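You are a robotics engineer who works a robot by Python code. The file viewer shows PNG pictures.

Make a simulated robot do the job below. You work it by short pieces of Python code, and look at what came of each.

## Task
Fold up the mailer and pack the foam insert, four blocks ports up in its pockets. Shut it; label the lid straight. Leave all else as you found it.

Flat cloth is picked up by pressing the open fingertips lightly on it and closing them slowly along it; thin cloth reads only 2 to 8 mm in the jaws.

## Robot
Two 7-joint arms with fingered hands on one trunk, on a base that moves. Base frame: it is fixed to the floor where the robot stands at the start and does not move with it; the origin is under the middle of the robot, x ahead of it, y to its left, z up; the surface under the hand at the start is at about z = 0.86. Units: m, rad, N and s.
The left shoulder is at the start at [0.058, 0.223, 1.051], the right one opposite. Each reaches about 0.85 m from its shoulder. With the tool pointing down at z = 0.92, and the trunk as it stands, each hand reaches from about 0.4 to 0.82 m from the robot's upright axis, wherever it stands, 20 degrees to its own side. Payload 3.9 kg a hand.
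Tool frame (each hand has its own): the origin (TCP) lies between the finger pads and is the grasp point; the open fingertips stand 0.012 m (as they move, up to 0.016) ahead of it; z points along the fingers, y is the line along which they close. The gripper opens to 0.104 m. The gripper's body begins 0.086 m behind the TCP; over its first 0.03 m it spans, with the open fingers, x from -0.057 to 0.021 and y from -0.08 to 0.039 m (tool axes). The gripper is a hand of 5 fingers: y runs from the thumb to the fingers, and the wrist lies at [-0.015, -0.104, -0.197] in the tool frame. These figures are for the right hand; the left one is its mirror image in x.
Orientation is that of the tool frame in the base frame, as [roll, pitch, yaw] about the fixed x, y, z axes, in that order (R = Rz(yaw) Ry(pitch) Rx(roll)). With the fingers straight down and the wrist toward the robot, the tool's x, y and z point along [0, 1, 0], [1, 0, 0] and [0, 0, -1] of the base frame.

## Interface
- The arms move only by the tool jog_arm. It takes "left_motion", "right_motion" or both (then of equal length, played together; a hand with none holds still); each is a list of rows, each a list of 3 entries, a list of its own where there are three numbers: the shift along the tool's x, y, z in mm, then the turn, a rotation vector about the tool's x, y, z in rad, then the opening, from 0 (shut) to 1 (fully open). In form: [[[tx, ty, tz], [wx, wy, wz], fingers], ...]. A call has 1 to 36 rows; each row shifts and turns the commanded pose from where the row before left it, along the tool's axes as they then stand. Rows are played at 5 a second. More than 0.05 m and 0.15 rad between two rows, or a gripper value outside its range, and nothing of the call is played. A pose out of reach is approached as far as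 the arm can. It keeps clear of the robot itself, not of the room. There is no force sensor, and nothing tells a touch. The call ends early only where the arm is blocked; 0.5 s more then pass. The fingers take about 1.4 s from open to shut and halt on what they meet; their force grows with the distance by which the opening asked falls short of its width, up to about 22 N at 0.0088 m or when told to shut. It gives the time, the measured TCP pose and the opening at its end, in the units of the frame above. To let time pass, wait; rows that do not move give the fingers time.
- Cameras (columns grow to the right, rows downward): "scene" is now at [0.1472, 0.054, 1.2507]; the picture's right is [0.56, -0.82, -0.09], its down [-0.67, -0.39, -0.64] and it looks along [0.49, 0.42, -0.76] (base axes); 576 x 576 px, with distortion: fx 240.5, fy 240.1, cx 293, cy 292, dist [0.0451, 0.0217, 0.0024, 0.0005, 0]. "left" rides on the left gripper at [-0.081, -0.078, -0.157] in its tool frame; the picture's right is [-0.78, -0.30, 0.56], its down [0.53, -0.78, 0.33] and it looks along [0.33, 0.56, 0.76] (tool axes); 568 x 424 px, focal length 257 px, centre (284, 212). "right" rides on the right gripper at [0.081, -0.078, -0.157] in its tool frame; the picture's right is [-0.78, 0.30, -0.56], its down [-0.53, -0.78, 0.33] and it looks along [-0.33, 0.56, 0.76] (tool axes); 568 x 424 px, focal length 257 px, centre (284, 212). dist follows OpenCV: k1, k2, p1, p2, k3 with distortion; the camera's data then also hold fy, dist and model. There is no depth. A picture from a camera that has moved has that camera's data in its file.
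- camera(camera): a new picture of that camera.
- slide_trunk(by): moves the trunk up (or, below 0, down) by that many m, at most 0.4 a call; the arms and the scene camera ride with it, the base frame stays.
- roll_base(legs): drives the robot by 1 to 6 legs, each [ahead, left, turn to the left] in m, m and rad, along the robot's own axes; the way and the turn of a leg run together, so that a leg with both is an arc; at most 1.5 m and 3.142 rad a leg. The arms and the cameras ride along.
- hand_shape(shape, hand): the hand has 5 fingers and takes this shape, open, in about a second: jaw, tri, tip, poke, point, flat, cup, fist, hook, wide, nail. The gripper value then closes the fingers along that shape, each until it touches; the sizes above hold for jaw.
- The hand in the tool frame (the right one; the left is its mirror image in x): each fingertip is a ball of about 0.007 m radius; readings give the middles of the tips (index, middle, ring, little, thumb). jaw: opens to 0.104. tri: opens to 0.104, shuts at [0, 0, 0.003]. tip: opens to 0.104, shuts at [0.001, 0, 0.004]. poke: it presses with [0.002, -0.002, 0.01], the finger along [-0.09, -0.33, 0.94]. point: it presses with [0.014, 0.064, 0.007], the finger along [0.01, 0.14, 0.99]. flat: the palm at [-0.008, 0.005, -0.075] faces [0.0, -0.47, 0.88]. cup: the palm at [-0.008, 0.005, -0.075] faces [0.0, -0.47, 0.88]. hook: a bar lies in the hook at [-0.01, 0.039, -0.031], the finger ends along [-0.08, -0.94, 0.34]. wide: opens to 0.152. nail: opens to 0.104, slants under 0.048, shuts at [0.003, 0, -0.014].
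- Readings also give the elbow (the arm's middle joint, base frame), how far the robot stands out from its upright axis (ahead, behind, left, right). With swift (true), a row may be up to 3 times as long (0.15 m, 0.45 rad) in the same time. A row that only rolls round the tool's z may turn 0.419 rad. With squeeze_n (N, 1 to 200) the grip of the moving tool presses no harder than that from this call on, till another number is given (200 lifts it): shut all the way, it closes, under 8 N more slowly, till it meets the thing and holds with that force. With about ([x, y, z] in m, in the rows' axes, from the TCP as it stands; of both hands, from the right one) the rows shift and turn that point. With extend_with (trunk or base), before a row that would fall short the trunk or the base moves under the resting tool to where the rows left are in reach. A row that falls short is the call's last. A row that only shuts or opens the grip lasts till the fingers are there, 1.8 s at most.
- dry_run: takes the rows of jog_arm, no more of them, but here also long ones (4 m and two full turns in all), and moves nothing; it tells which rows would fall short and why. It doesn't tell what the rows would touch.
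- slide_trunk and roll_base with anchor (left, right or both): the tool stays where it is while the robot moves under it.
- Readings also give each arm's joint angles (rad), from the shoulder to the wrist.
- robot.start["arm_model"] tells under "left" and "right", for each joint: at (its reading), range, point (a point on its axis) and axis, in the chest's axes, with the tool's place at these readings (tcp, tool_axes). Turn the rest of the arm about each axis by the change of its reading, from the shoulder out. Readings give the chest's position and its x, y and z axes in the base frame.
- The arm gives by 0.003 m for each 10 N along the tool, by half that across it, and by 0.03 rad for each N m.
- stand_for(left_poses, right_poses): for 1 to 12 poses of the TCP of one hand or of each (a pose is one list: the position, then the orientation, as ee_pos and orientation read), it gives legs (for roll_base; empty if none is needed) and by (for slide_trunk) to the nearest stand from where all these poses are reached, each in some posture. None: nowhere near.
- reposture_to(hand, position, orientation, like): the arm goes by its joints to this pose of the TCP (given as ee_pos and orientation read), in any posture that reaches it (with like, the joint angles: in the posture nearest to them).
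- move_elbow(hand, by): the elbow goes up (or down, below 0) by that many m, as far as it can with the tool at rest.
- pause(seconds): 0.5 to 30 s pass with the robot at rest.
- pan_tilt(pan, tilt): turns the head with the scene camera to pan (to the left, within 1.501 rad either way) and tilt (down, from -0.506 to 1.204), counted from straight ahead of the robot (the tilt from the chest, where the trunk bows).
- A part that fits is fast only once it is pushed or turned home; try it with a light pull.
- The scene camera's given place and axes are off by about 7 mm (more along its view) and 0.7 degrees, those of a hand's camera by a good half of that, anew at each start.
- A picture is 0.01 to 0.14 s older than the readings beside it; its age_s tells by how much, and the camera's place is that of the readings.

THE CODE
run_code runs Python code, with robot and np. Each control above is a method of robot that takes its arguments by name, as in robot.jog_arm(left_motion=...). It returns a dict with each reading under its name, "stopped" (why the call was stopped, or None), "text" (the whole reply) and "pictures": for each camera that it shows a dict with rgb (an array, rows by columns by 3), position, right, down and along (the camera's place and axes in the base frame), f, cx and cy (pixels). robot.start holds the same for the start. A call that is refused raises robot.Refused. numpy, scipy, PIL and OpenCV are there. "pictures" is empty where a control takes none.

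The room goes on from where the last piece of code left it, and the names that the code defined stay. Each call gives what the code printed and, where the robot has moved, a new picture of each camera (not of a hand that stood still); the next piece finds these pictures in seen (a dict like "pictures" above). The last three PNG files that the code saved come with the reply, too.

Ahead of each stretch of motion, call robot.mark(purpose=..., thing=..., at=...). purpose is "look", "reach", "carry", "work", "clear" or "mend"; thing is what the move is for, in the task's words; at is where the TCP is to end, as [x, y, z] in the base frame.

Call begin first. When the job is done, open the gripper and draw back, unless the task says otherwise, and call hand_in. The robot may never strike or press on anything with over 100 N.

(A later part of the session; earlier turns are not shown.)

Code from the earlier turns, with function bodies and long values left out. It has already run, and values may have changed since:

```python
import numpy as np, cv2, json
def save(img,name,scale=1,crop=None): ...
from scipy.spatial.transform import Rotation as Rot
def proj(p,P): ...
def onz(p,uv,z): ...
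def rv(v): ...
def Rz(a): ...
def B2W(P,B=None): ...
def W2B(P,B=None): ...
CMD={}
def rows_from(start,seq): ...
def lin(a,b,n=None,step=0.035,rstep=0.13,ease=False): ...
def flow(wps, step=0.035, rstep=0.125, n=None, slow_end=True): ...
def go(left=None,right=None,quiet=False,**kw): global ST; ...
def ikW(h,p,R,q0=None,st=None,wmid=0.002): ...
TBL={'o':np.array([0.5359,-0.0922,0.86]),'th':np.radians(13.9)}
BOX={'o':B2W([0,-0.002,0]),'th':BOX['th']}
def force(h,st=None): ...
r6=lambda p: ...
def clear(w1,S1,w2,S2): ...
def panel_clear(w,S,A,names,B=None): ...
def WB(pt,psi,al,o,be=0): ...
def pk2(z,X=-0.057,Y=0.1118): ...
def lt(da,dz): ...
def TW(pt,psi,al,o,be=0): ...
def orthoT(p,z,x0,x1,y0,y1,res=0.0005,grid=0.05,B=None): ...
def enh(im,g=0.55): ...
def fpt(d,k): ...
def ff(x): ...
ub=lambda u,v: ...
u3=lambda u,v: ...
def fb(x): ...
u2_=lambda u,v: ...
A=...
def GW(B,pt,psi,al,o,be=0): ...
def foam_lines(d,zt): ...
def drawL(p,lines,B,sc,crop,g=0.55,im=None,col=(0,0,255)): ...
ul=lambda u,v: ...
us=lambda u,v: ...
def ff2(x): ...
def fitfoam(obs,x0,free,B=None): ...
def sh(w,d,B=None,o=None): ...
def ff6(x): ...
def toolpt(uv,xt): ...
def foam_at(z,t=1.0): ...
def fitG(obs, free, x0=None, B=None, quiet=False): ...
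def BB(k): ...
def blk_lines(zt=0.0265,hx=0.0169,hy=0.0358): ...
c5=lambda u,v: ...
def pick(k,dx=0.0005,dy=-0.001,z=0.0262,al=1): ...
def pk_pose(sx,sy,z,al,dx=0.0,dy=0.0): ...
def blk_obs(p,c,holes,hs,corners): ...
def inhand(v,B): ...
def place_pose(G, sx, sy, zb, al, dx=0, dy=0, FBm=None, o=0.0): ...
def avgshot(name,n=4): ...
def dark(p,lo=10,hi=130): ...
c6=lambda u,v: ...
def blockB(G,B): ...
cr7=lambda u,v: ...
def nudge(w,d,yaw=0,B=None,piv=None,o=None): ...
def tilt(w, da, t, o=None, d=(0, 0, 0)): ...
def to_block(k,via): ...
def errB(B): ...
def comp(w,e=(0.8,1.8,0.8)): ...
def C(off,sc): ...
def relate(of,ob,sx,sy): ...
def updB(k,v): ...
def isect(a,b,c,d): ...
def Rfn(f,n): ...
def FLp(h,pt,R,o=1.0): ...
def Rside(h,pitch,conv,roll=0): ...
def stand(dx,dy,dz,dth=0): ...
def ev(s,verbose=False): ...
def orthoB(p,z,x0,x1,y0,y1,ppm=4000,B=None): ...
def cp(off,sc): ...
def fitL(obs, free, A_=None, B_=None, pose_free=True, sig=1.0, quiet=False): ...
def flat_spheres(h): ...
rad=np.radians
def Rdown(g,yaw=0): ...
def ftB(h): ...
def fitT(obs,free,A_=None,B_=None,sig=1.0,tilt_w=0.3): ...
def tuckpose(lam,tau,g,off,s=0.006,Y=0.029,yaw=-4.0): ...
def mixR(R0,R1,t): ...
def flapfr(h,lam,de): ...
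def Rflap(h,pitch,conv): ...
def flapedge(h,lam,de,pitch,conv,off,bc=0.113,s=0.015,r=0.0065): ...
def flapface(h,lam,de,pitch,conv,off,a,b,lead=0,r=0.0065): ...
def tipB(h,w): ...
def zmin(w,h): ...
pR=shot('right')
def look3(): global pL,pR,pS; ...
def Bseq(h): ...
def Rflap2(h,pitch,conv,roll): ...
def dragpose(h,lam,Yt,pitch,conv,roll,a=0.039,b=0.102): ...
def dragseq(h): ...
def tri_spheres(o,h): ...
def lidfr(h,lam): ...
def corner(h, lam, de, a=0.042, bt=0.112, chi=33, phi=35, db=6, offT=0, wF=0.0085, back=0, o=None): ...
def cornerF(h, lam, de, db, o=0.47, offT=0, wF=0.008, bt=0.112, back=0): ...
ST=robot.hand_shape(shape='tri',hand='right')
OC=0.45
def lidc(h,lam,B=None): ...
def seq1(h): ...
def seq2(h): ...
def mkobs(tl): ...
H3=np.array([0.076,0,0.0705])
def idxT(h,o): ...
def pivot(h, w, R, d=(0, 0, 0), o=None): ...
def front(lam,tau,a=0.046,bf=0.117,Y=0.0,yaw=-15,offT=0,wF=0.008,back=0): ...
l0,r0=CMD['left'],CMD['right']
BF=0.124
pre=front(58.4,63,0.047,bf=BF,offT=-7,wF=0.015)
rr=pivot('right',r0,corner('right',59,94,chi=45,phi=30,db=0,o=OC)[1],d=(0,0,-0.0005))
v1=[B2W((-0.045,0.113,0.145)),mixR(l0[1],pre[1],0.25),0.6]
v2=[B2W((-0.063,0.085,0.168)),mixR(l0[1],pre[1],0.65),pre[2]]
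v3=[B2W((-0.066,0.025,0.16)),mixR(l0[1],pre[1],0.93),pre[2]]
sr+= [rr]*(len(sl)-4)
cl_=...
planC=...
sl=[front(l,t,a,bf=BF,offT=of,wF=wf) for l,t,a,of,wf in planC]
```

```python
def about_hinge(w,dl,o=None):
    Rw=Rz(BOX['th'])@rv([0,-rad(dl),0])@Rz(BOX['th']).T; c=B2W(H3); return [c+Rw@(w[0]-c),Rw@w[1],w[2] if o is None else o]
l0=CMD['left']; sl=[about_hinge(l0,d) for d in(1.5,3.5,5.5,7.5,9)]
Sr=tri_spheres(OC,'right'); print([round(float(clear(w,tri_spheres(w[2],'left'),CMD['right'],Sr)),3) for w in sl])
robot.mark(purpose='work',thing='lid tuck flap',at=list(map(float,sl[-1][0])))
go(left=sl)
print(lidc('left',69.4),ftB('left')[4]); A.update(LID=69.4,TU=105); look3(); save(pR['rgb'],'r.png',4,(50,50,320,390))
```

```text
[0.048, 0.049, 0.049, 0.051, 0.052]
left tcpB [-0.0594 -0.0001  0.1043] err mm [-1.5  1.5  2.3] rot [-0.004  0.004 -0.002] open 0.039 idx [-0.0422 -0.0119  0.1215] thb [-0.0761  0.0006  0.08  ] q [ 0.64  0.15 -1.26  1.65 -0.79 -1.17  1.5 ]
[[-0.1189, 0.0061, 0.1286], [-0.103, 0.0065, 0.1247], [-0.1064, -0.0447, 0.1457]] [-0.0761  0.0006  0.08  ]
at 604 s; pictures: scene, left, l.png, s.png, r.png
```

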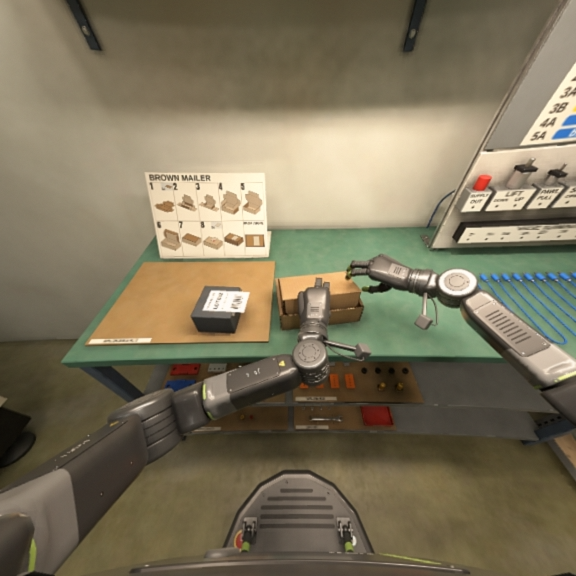

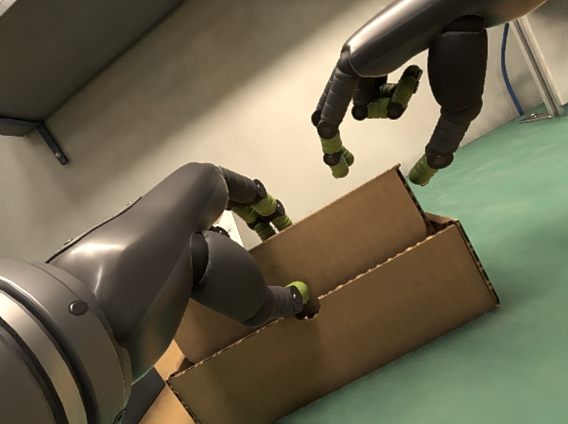

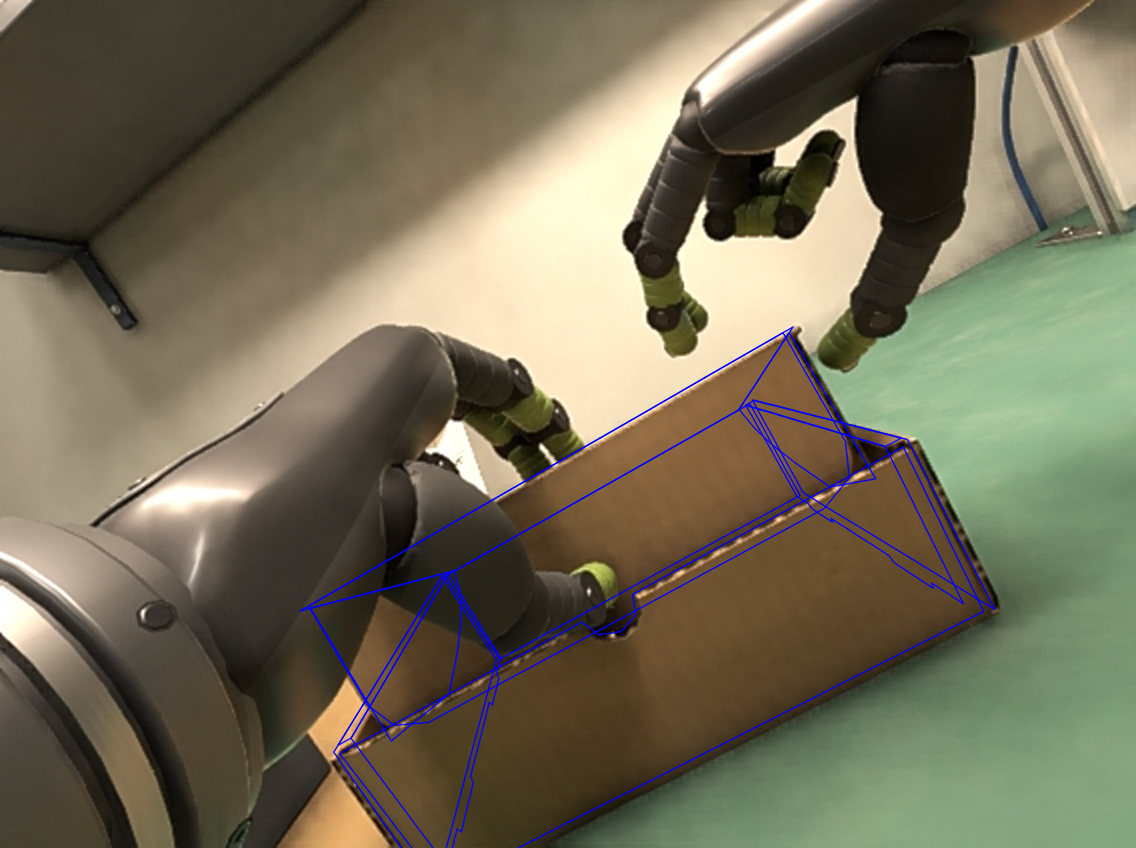

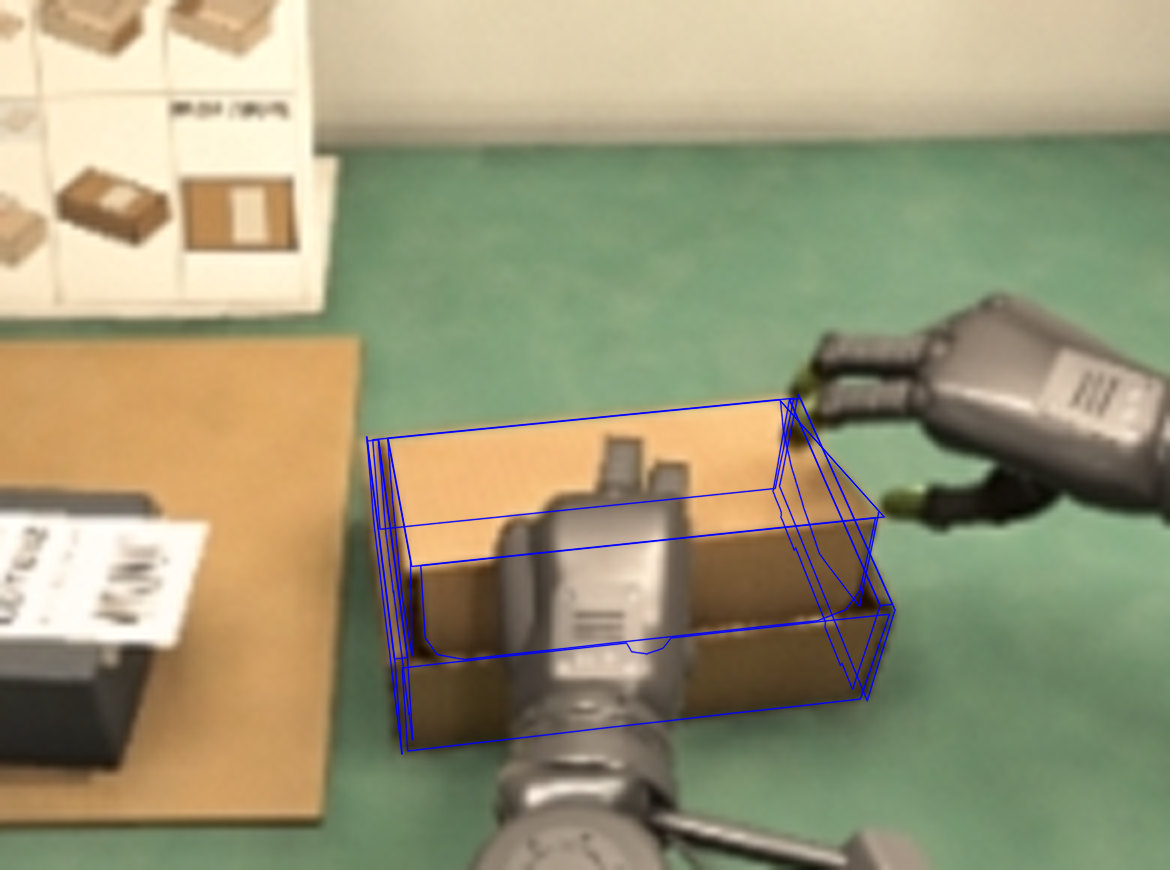

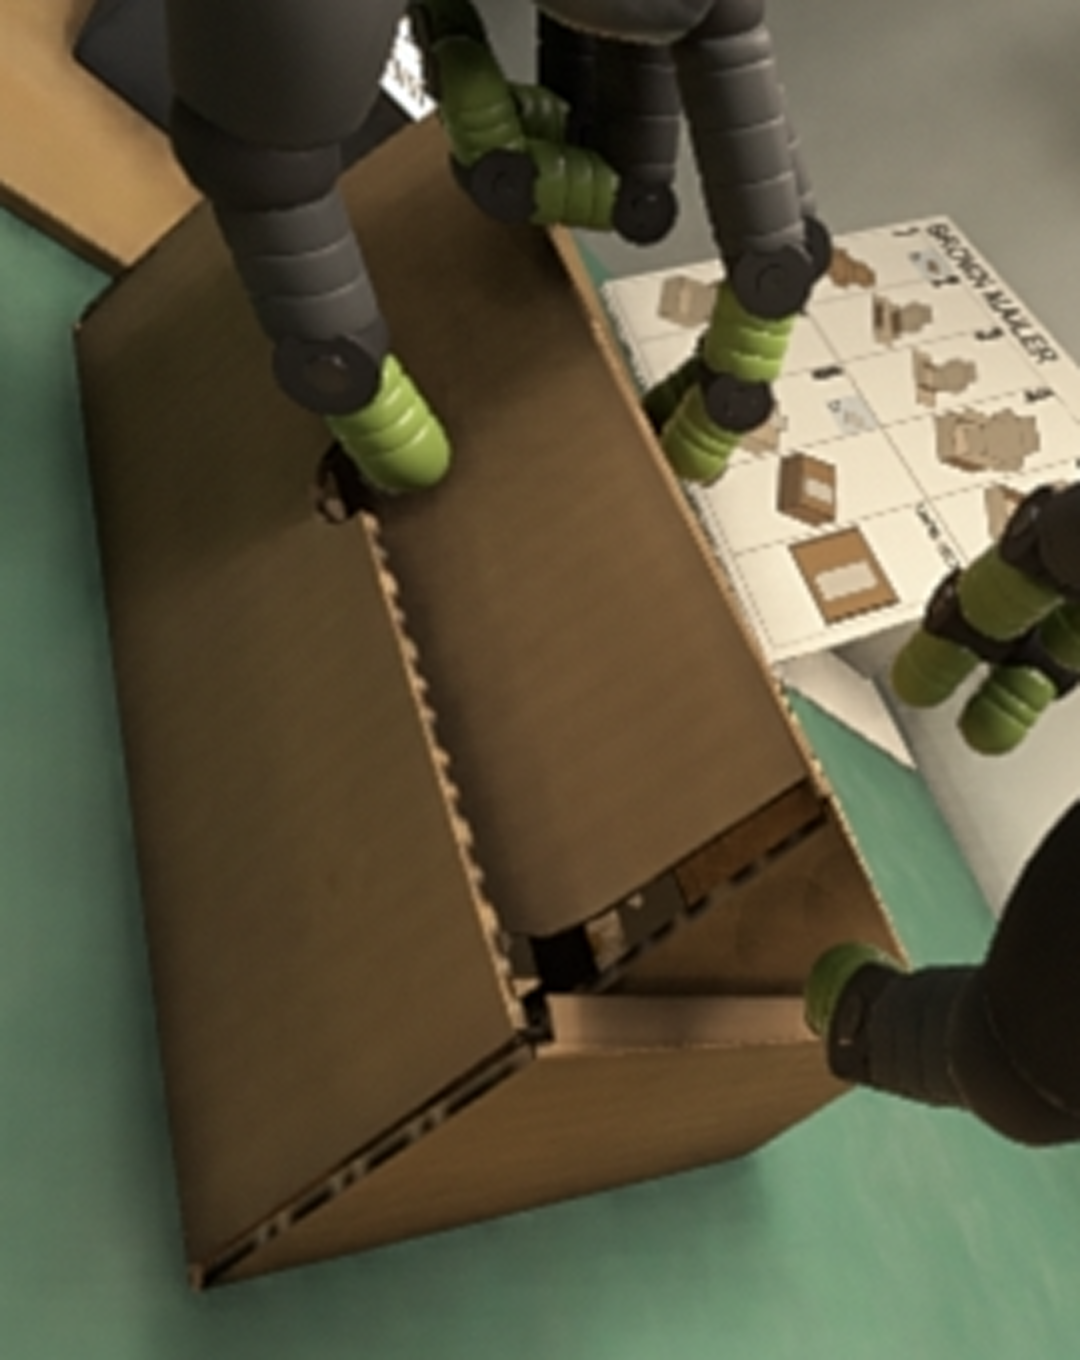

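```python
def presspose(lam,gam,o,b=0.1265,Y=-0.004,yaw=-15,wF=0.005):
    l=rad(lam); eb=np.array([-np.sin(l),0,np.cos(l)]); ew=np.array([np.cos(l),0,np.sin(l)]); ey=np.array([0,1.,0])
    hd=-eb*np.cos(rad(yaw))+ey*np.sin(rad(yaw)); y=np.cos(rad(gam))*hd+np.sin(rad(gam))*ew; x=np.cross(ew,y); x/=np.linalg.norm(x); z=np.cross(x,y); R=np.c_[x,y,z]
    F=H3+b*eb+wF*ew+Y*ey
    return [B2W(F-R@np.array([0,0.0075+0.052*o,0.0035])),Rz(BOX['th'])@R,o]
l0=CMD['left']; t=presspose(69.4,67.5,l0[2],b=0.124,Y=-0.0055,wF=0.007); print(W2B(t[0])-W2B(l0[0]),np.degrees(Rot.from_matrix(t[1].T@l0[1]).as_rotvec()))
planD=[(69.5,62,0.48),(70,55,0.58),(72,48,0.68),(75.5,43,0.68),(79,39,0.68),(82.5,35.5,0.68),(85,33,0.68),(86.5,31.5,0.68)]
sl=[presspose(l,g,o,b=0.1245,Y=-0.0055,wF=wf) for (l,g,o),wf in zip(planD,(0.0065,0.006,0.005,0.004,0.004,0.004,0.004,0.004))]
for (l,g,o),w in zip(planD,sl):
    S=tri_spheres(o,'left'); print(panel_clear(w,np.delete(S,[10,11,22,23],0),{**A,'LID':l,'TU':np.interp(l,[69,90],[99,92])},['LID','TU','F']),W2B(w[0]+w[1]@S[24,:3]).round(3),round(float(clear(w,S,CMD['right'],Sr)),3))
robot.mark(purpose='work',thing='lid',at=list(map(float,sl[-1][0])))
go(left=sl)
print(lidc('left',86.5),ST['left_fingertips'],force('left')); A.update(LID=86,TU=94); look3()
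```

```text
[-0.0005 -0.0003  0.001 ] [-2.1225 -0.     -0.    ]
{'LID': -0.0028, 'TU': -0.0028, 'F': 0.0031} [-0.087  0.003  0.077] 0.051
{'LID': -0.0007, 'TU': -0.0007, 'F': 0.0125} [-0.1    0.006  0.075] 0.05
{'LID': 0.0019, 'TU': 0.0019, 'F': 0.0258} [-0.114  0.01   0.07 ] 0.051
{'LID': 0.0038, 'TU': 0.0038, 'F': 0.0296} [-0.117  0.011  0.064] 0.052
{'LID': 0.0061, 'TU': 0.0061, 'F': 0.032} [-0.12   0.012  0.058] 0.054
{'LID': 0.0081, 'TU': 0.0081, 'F': 0.026} [-0.121  0.013  0.05 ] 0.055
{'LID': 0.0087, 'TU': 0.0096, 'F': 0.0212} [-0.122  0.013  0.045] 0.057
{'LID': 0.0088, 'TU': 0.0105, 'F': 0.0183} [-0.122  0.014  0.042] 0.057
left tcpB [-0.0868  0.0062  0.0663] err mm [-0.6  1.7  1.3] rot [0.001 0.003 0.003] open 0.0721 idx [-0.0497 -0.0124  0.0824] thb [-0.1226  0.0154  0.0438] q [ 0.68  0.14 -1.2   1.72 -0.34 -1.32  1.19]
[[-0.1194, 0.0042, 0.1262], [-0.1026, 0.0061, 0.1205], [-0.0916, -0.0388, 0.1966]] [[-0.0087, 0.0434, 0.0049], [0.009, 0.0454, 0.0039], [0.0246, -0.0059, -0.0562], [0.0361, -0.0093, -0.0619], [0.0002, -0.0432, 0.0026]] [-1.7 10.7  3.9]
at 606 s; pictures: scene, left, l.png, r.png, s.png
```

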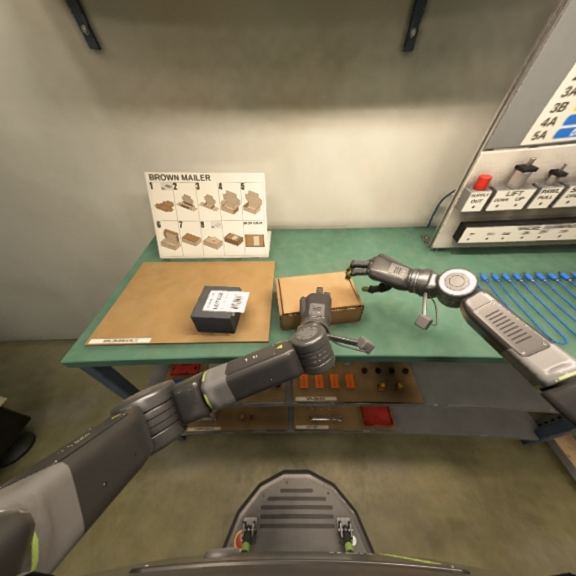

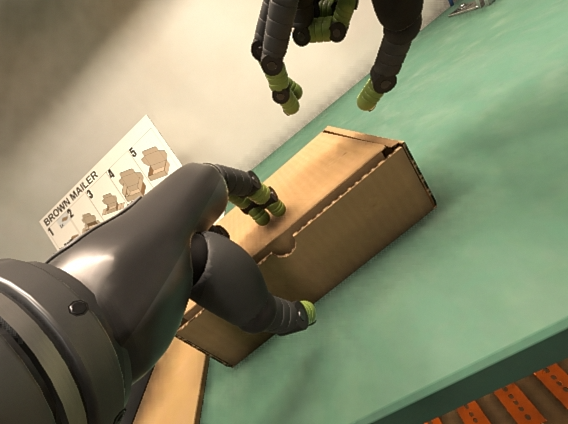

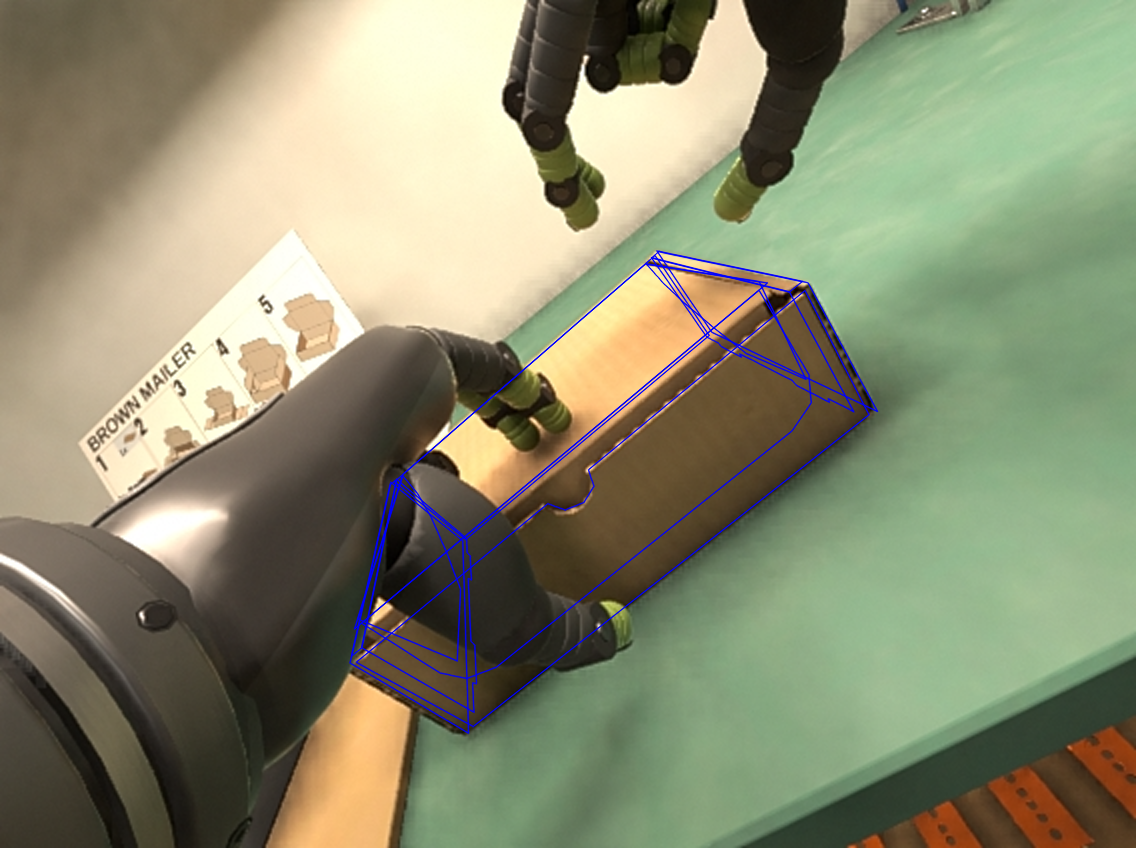

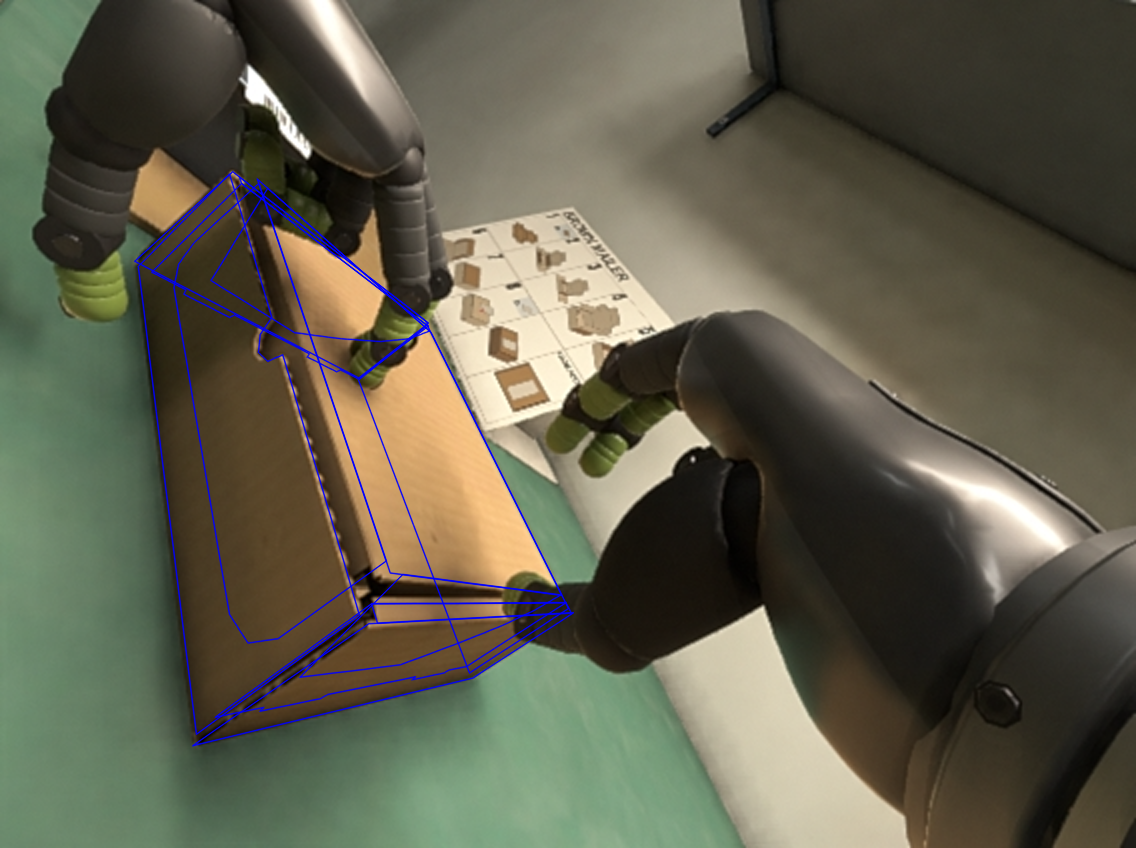

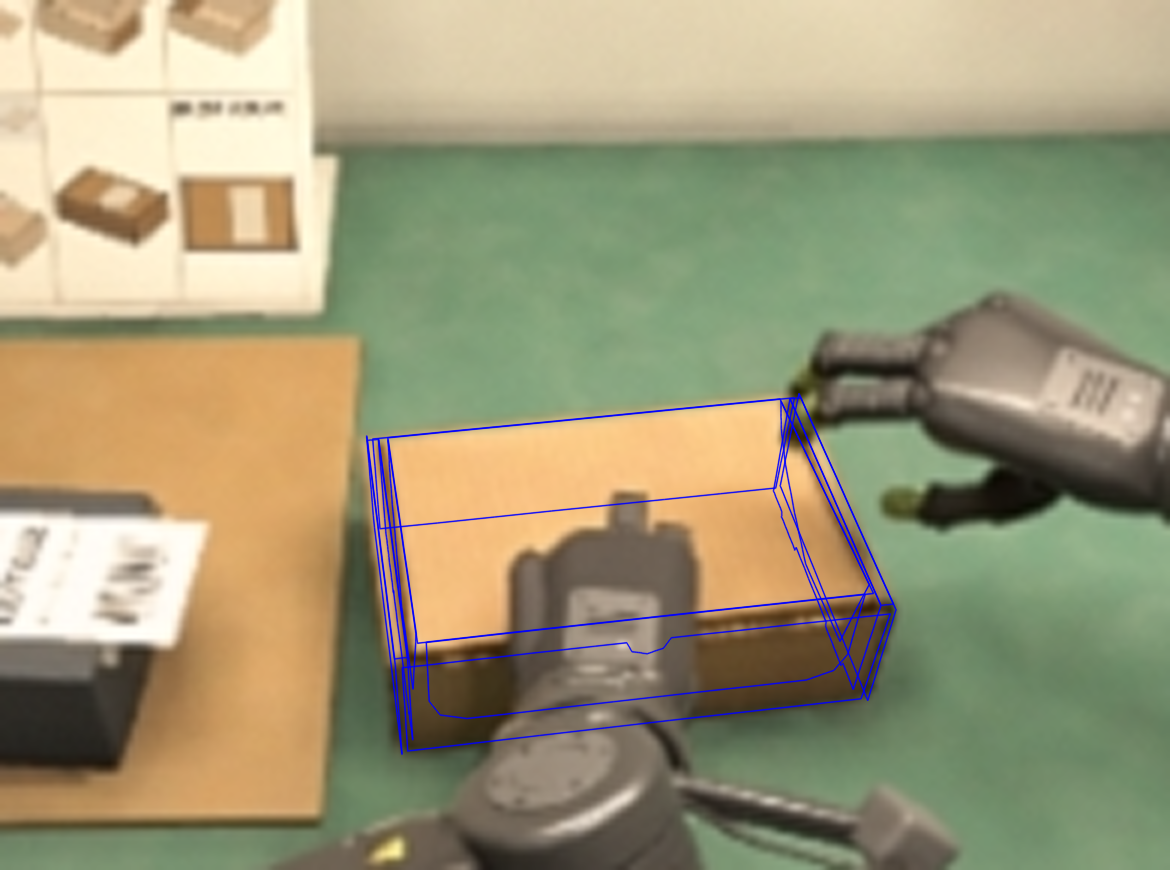

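```python
l0=CMD['left']; sl=[sh(l0,(0,0,-d)) for d in(0.004,0.0075,0.010,0.0115)]
robot.mark(purpose='work',thing='lid',at=list(map(float,sl[-1][0])))
go(left=sl+[sl[-1]]*12)
print(lidc('left',90),ftB('left')[:2],ST['left_fingertips'],force('left')); A.update(LID=90.5,TU=91); look3(); save(pR['rgb'],'r.png',4,(50,50,320,390))
```

```text
left tcpB [-0.0868  0.0078  0.059 ] err mm [-0.6  3.3  5.5] rot [-0.002 -0.008  0.006] open 0.0702 idx [-0.0517 -0.0096  0.076 ] thb [-0.1224  0.0169  0.0361] q [ 0.66  0.14 -1.21  1.7  -0.37 -1.3   1.21]
[[-0.1166, 0.0055, 0.1277], [-0.1007, 0.0049, 0.1223], [-0.0901, -0.0344, 0.1984]] [[-0.0517 -0.0096  0.076 ]
 [-0.0463  0.0063  0.0754]] [[-0.0082, 0.0418, 0.0035], [0.0086, 0.0427, 0.0044], [0.0246, -0.0059, -0.0562], [0.0361, -0.0093, -0.0619], [0.0002, -0.0432, 0.0026]] [ 4.3 19.7 20.4]
at 610 s; pictures: scene, left, l.png, s.png, r.png
```

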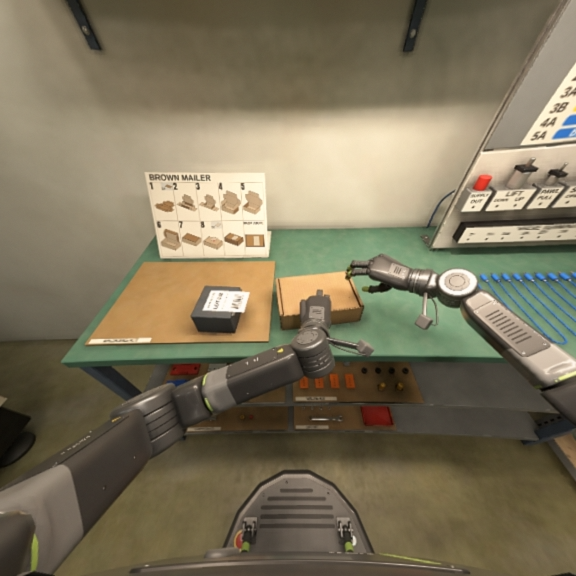

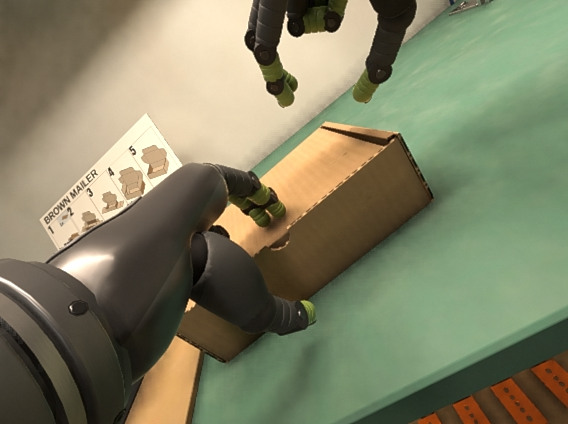

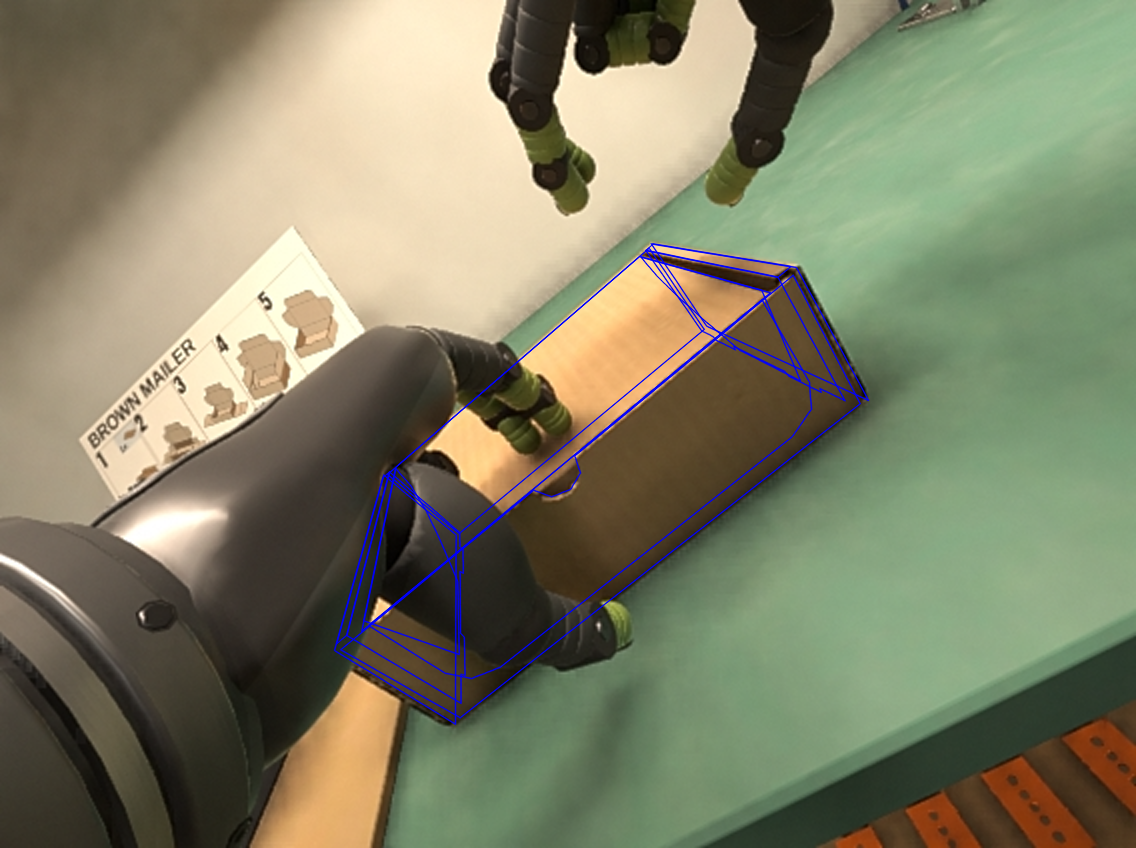

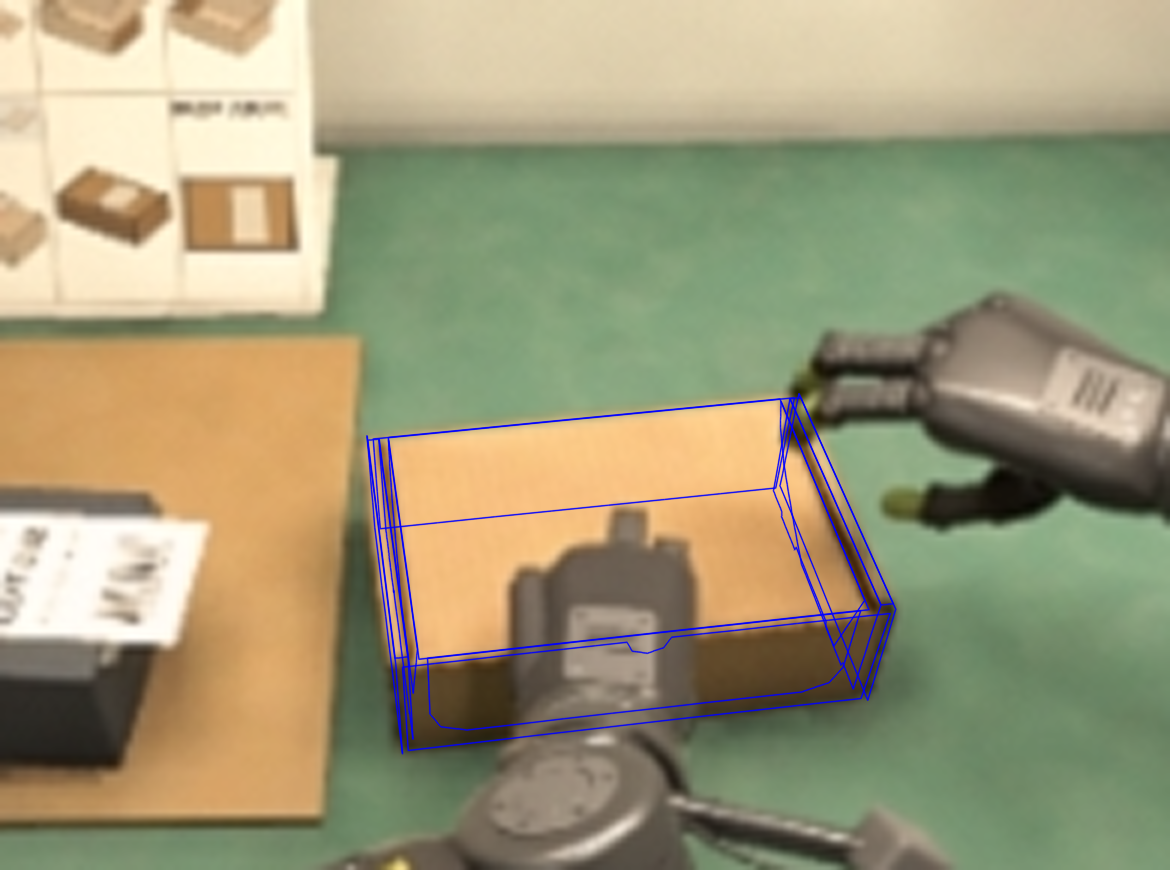

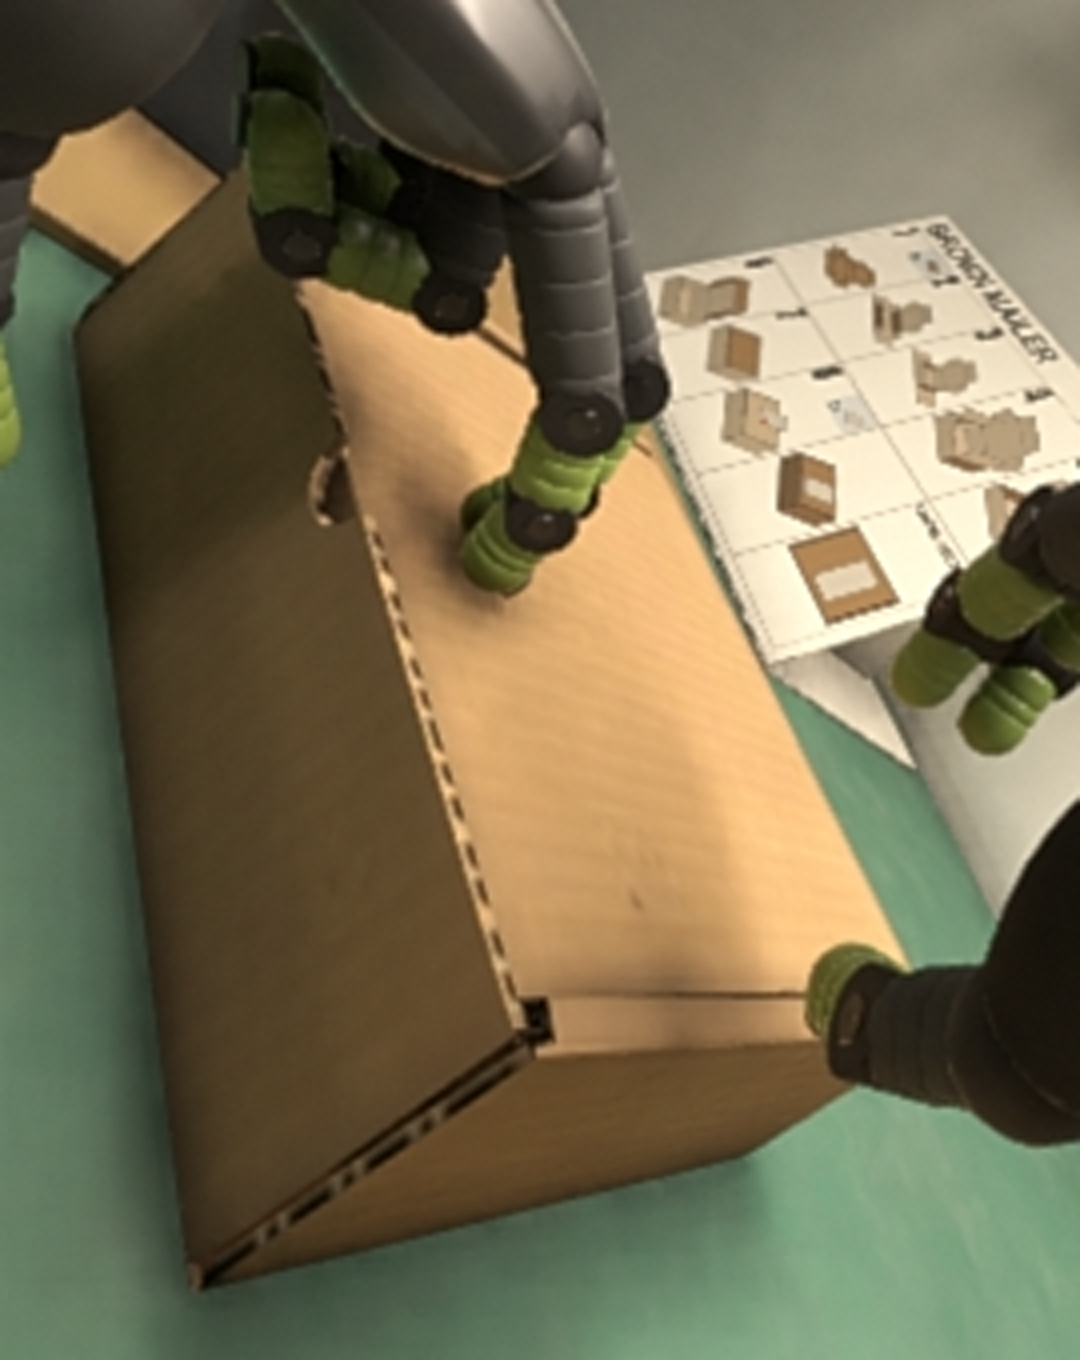

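```python
pS=avgshot('scene',6); img=np.clip(pS['rgbf'],0,255).astype(np.uint8); save(img,'s.png',14,(185,278,260,340))
LC=np.array([(-0.003,0.471,0.087),(-0.078,0.4755,0.087),(-0.008,0.3555,0.087),(-0.083,0.360,0.087)])
print(((proj(pS,B2W(LC,TBL))-[185,278]+0.5)*14-0.5).round(0), W2B(pS['position'],TBL), W2B(BOX['o'],TBL), np.degrees(BOX['th']-TBL['th']))
```

```text
[[359. 177.]
 [244. 453.]
 [908. 187.]
 [838. 465.]] [-0.5004  0.2253  0.5926] [0.0041 0.1557 0.    ] 7.394820361747847
at 610 s; pictures: s.png
```

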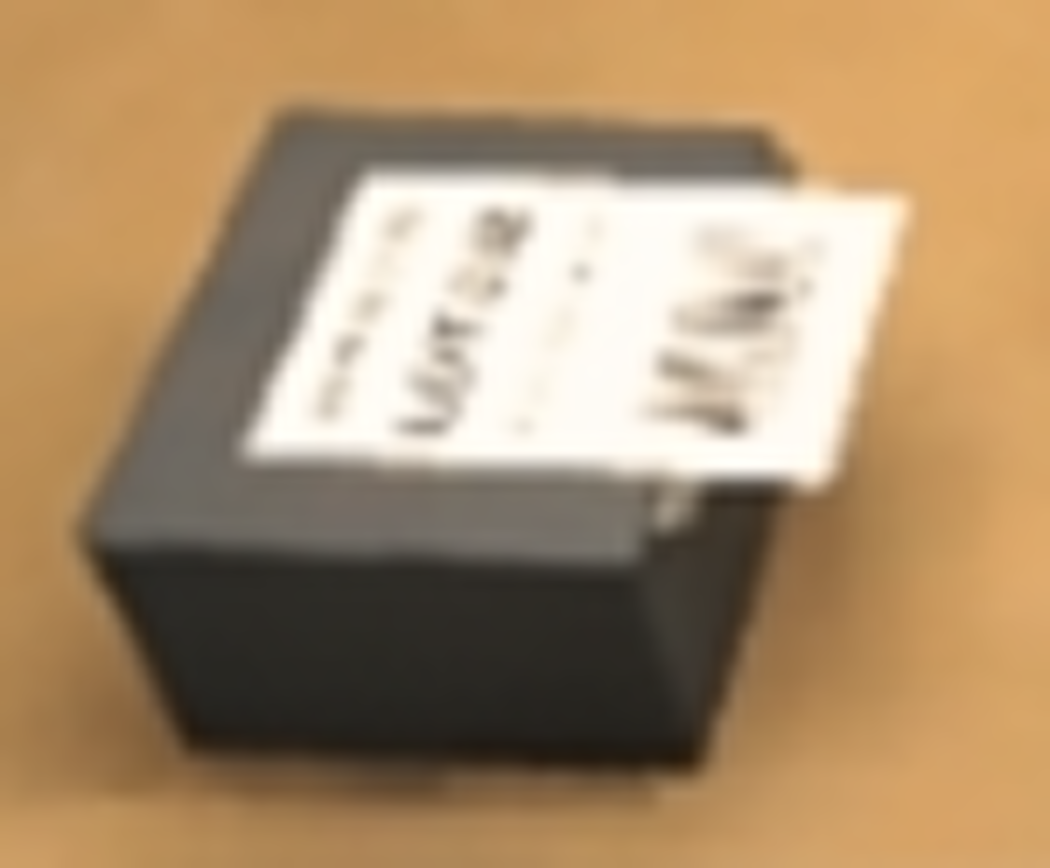

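```python
c14=cp((185,278),14)
for nm,uv,z in(('lab BL',(362,173),.087),('lab FL',(240,460),.087),('lab BR',(912,197),.085),('lab FR',(828,490),.085),('disp BL',(280,105),.084),('disp BR',(770,130),.084),('disp FR',(640,565),.084),('disp FL',(85,540),.084),('plate',(680,525),.085),('plate',(700,485),.085),('foot FR',(700,772),.005),('foot FL',(190,752),.005)):
    print(nm,W2B(onz(pS,c14(*uv),0.86+z)[0],TBL).round(4))
def boxdist(P,lo,hi): return np.linalg.norm(np.maximum(np.maximum(np.array(lo)-P,P-np.array(hi)),0),axis=1)
def roomclear(w,S):
    Pw=S[:,:3]@w[1].T+w[0]; Pt=W2B(Pw,TBL); Pb=W2B(Pw)
    return {'bench':round(float((boxdist(Pt,(-0.171,-1,-0.04),(0.5,0.9,0))-S[:,3]).min()),3),'disp':round(float((boxdist(Pt,(-0.103,0.390,0),(0.02,0.51,0.086))-S[:,3]).min()),3),'box':round(float((boxdist(Pb,(-0.081,-0.12,0),(0.078,0.12,0.074))-S[:,3]).min()),3)}
q=np.array(ST['left_joint angles'])
for psi,al in((35,70),(45,70),(45,65),(55,65),(55,60),(30,80)):
    for bk in(0.045,0):
        w=TW((-0.062,0.372,0.084),psi,al,0.35); w[0]=w[0]-w[1][:,2]*(0.0035+bk); q1,e,W=ikW('left',w[0],w[1],q)
        print(psi,al,bk,roomclear(w,tri_spheres(0.35,'left')),np.round(q1,2),'e%.4f'%e,'wr',W2B(B2W(W[5]),TBL).round(2),'el',W2B(B2W(W[3]),TBL).round(2))
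```

```text
lab BL [-0.0019  0.4706  0.087 ]
lab FL [-0.0798  0.4758  0.087 ]
lab BR [-0.0089  0.3549  0.085 ]
lab FR [-0.0876  0.3616  0.085 ]
disp BL [0.0219 0.4944 0.084 ]
disp BR [0.0126 0.388  0.084 ]
disp FR [-0.1045  0.395   0.084 ]
disp FL [-0.0965  0.5014  0.084 ]
plate [-0.0957  0.3887  0.085 ]
plate [-0.0859  0.3865  0.085 ]
foot FR [-0.0974  0.3992  0.005 ]
foot FL [-0.0904  0.5061  0.005 ]
35 70 0.045 {'bench': 0.06, 'disp': 0.04, 'box': 0.059} [ 0.18  0.06 -0.83  1.58 -1.68 -1.43  1.53] e0.0000 wr [-0.29  0.23  0.07] el [-0.5   0.45  0.07]
35 70 0 {'bench': 0.038, 'disp': 0.015, 'box': 0.054} [ 0.25  0.09 -0.8   1.47 -1.63 -1.39  1.62] e0.0000 wr [-0.25  0.26  0.05] el [-0.47  0.46  0.07]
45 70 0.045 {'bench': 0.053, 'disp': 0.044, 'box': 0.042} [ 0.26 -0.06 -0.81  1.4  -1.72 -1.58  1.51] e0.0000 wr [-0.26  0.19  0.07] el [-0.47  0.41  0.07]
45 70 0 {'bench': 0.036, 'disp': 0.015, 'box': 0.03} [ 0.31 -0.02 -0.77  1.32 -1.67 -1.54  1.59] e0.0000 wr [-0.23  0.22  0.05] el [-0.46  0.43  0.08]
45 65 0.045 {'bench': 0.072, 'disp': 0.045, 'box': 0.044} [ 0.26 -0.07 -0.8   1.48 -1.64 -1.57  1.44] e0.0000 wr [-0.26  0.19  0.09] el [-0.47  0.41  0.07]
45 65 0 {'bench': 0.051, 'disp': 0.014, 'box': 0.031} [ 0.3  -0.02 -0.75  1.39 -1.59 -1.52  1.53] e0.0000 wr [-0.23  0.22  0.07] el [-0.46  0.43  0.08]
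55 65 0.045 {'bench': 0.064, 'disp': 0.047, 'box': 0.029} [ 0.36 -0.18 -0.76  1.27 -1.67 -1.73  1.46] e0.0000 wr [-0.23  0.16  0.09] el [-0.44  0.37  0.09]
55 65 0 {'bench': 0.036, 'disp': 0.014, 'box': -0.002} [ 0.38 -0.13 -0.72  1.21 -1.63 -1.67  1.54] e0.0000 wr [-0.2   0.2   0.07] el [-0.43  0.39  0.09]
55 60 0.045 {'bench': 0.077, 'disp': 0.047, 'box': 0.033} [ 0.36 -0.18 -0.75  1.34 -1.6  -1.72  1.4 ] e0.0000 wr [-0.23  0.16  0.12] el [-0.44  0.37  0.09]
55 60 0 {'bench': 0.054, 'disp': 0.013, 'box': 0.006} [ 0.38 -0.13 -0.7   1.28 -1.55 -1.66  1.48] e0.0000 wr [-0.2   0.2   0.09] el [-0.43  0.39  0.09]
30 80 0.045 {'bench': 0.034, 'disp': 0.035, 'box': 0.066} [ 0.18  0.14 -0.87  1.48 -1.84 -1.43  1.73] e0.0000 wr [-0.29  0.25  0.02] el [-0.5   0.48  0.07]
30 80 0 {'bench': 0.006, 'disp': 0.011, 'box': 0.061} [ 0.27  0.16 -0.85  1.38 -1.78 -1.4   1.81] e0.0000 wr [-0.26  0.28  0.02] el [-0.47  0.48  0.07]
at 610 s; pictures: none, as the robot has not moved
```

```python
for psi,al in((86,48),(80,48),(75,50),(70,52)):
    q=np.array(ST['right_joint angles'])
    for bk in(0.045,0):
        w=TW((-0.047,0.371,0.084),psi,al,0.35); w[0]=w[0]-w[1][:,2]*(0.0035+bk); q,e,W=ikW('right',w[0],w[1],q)
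        print(psi,al,bk,roomclear(w,tri_spheres(0.35,'right')),np.round(q,2),'e%.4f'%e,'wr',W2B(B2W(W[5]),TBL).round(2),'el',W2B(B2W(W[3]),TBL).round(2))
for al in(45,60):
    w=WB((-0.045,-0.02,0.11),0,al,0); q,e,W=ikW('right',w[0],w[1],q); print(np.round(q,2),'e%.4f'%e,'wr',W2B(B2W(W[5]),TBL).round(2),'el',W2B(B2W(W[3]),TBL).round(2))
w=TW((-0.047,0.371,0.084),84,48,0.35); r0=CMD['right']
print(robot.dry_run(right_motion=rows_from(r0,lin(r0,TW((-0.05,0.2,0.16),70,40,0.35),n=5)+[w]))['text'])
```

```text
86 48 0.045 {'bench': 0.087, 'disp': 0.051, 'box': 0.03} [ 0.8   0.07 -0.63  0.99  1.9  -1.04 -1.43] e0.0000 wr [-0.05  0.12  0.17] el [-0.32 -0.01  0.17]
86 48 0 {'bench': 0.057, 'disp': 0.01, 'box': 0.022} [ 0.82 -0.03 -0.66  0.81  1.94 -1.02 -1.57] e0.0000 wr [-0.05  0.15  0.14] el [-0.32  0.02  0.17]
80 48 0.045 {'bench': 0.087, 'disp': 0.05, 'box': 0.031} [ 0.72  0.11 -0.65  1.15  1.84 -0.89 -1.33] e0.0000 wr [-0.08  0.12  0.17] el [-0.34 -0.02  0.15]
80 48 0 {'bench': 0.057, 'disp': 0.01, 'box': 0.022} [ 0.75  0.02 -0.68  0.97  1.9  -0.87 -1.48] e0.0000 wr [-0.07  0.15  0.14] el [-0.34  0.01  0.15]
75 50 0.045 {'bench': 0.086, 'disp': 0.05, 'box': 0.029} [ 0.65  0.14 -0.65  1.25  1.81 -0.77 -1.3 ] e0.0000 wr [-0.1   0.12  0.16] el [-0.36 -0.03  0.13]
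75 50 0 {'bench': 0.057, 'disp': 0.01, 'box': 0.015} [ 0.68  0.04 -0.68  1.07  1.88 -0.76 -1.46] e0.0000 wr [-0.09  0.15  0.13] el [-0.35  0.    0.14]
70 52 0.045 {'bench': 0.084, 'disp': 0.05, 'box': 0.028} [ 0.59  0.15 -0.66  1.34  1.78 -0.65 -1.28] e0.0000 wr [-0.12  0.12  0.15] el [-0.38 -0.04  0.12]
70 52 0 {'bench': 0.056, 'disp': 0.011, 'box': 0.015} [ 0.62  0.05 -0.68  1.15  1.87 -0.65 -1.45] e0.0000 wr [-0.11  0.16  0.13] el [-0.37 -0.    0.13]
[ 0.28  0.35 -0.63  1.93 -0.48 -0.77  0.88] e0.0000 wr [-0.25  0.09  0.18] el [-0.47 -0.1   0.09]
[ 0.26  0.41 -0.74  1.82 -1.11 -0.64  1.49] e0.0000 wr [-0.26  0.09  0.12] el [-0.48 -0.12  0.09]
right hand would fall short: row 6 (row 6: the arm would meet the other arm; short by 0.07 m and 0.105 rad; the last pose is in reach with the trunk moved by -0.05 m; with extend_with the robot looks for a place from which the rows are in reach)
right fingertips at the last pose, as now bent (base frame): [[0.389, 0.279, 0.965], [0.408, 0.28, 0.965], [0.433, 0.214, 0.977], [0.445, 0.211, 0.98], [0.403, 0.238, 0.92]]
at 610 s; pictures: scene
```

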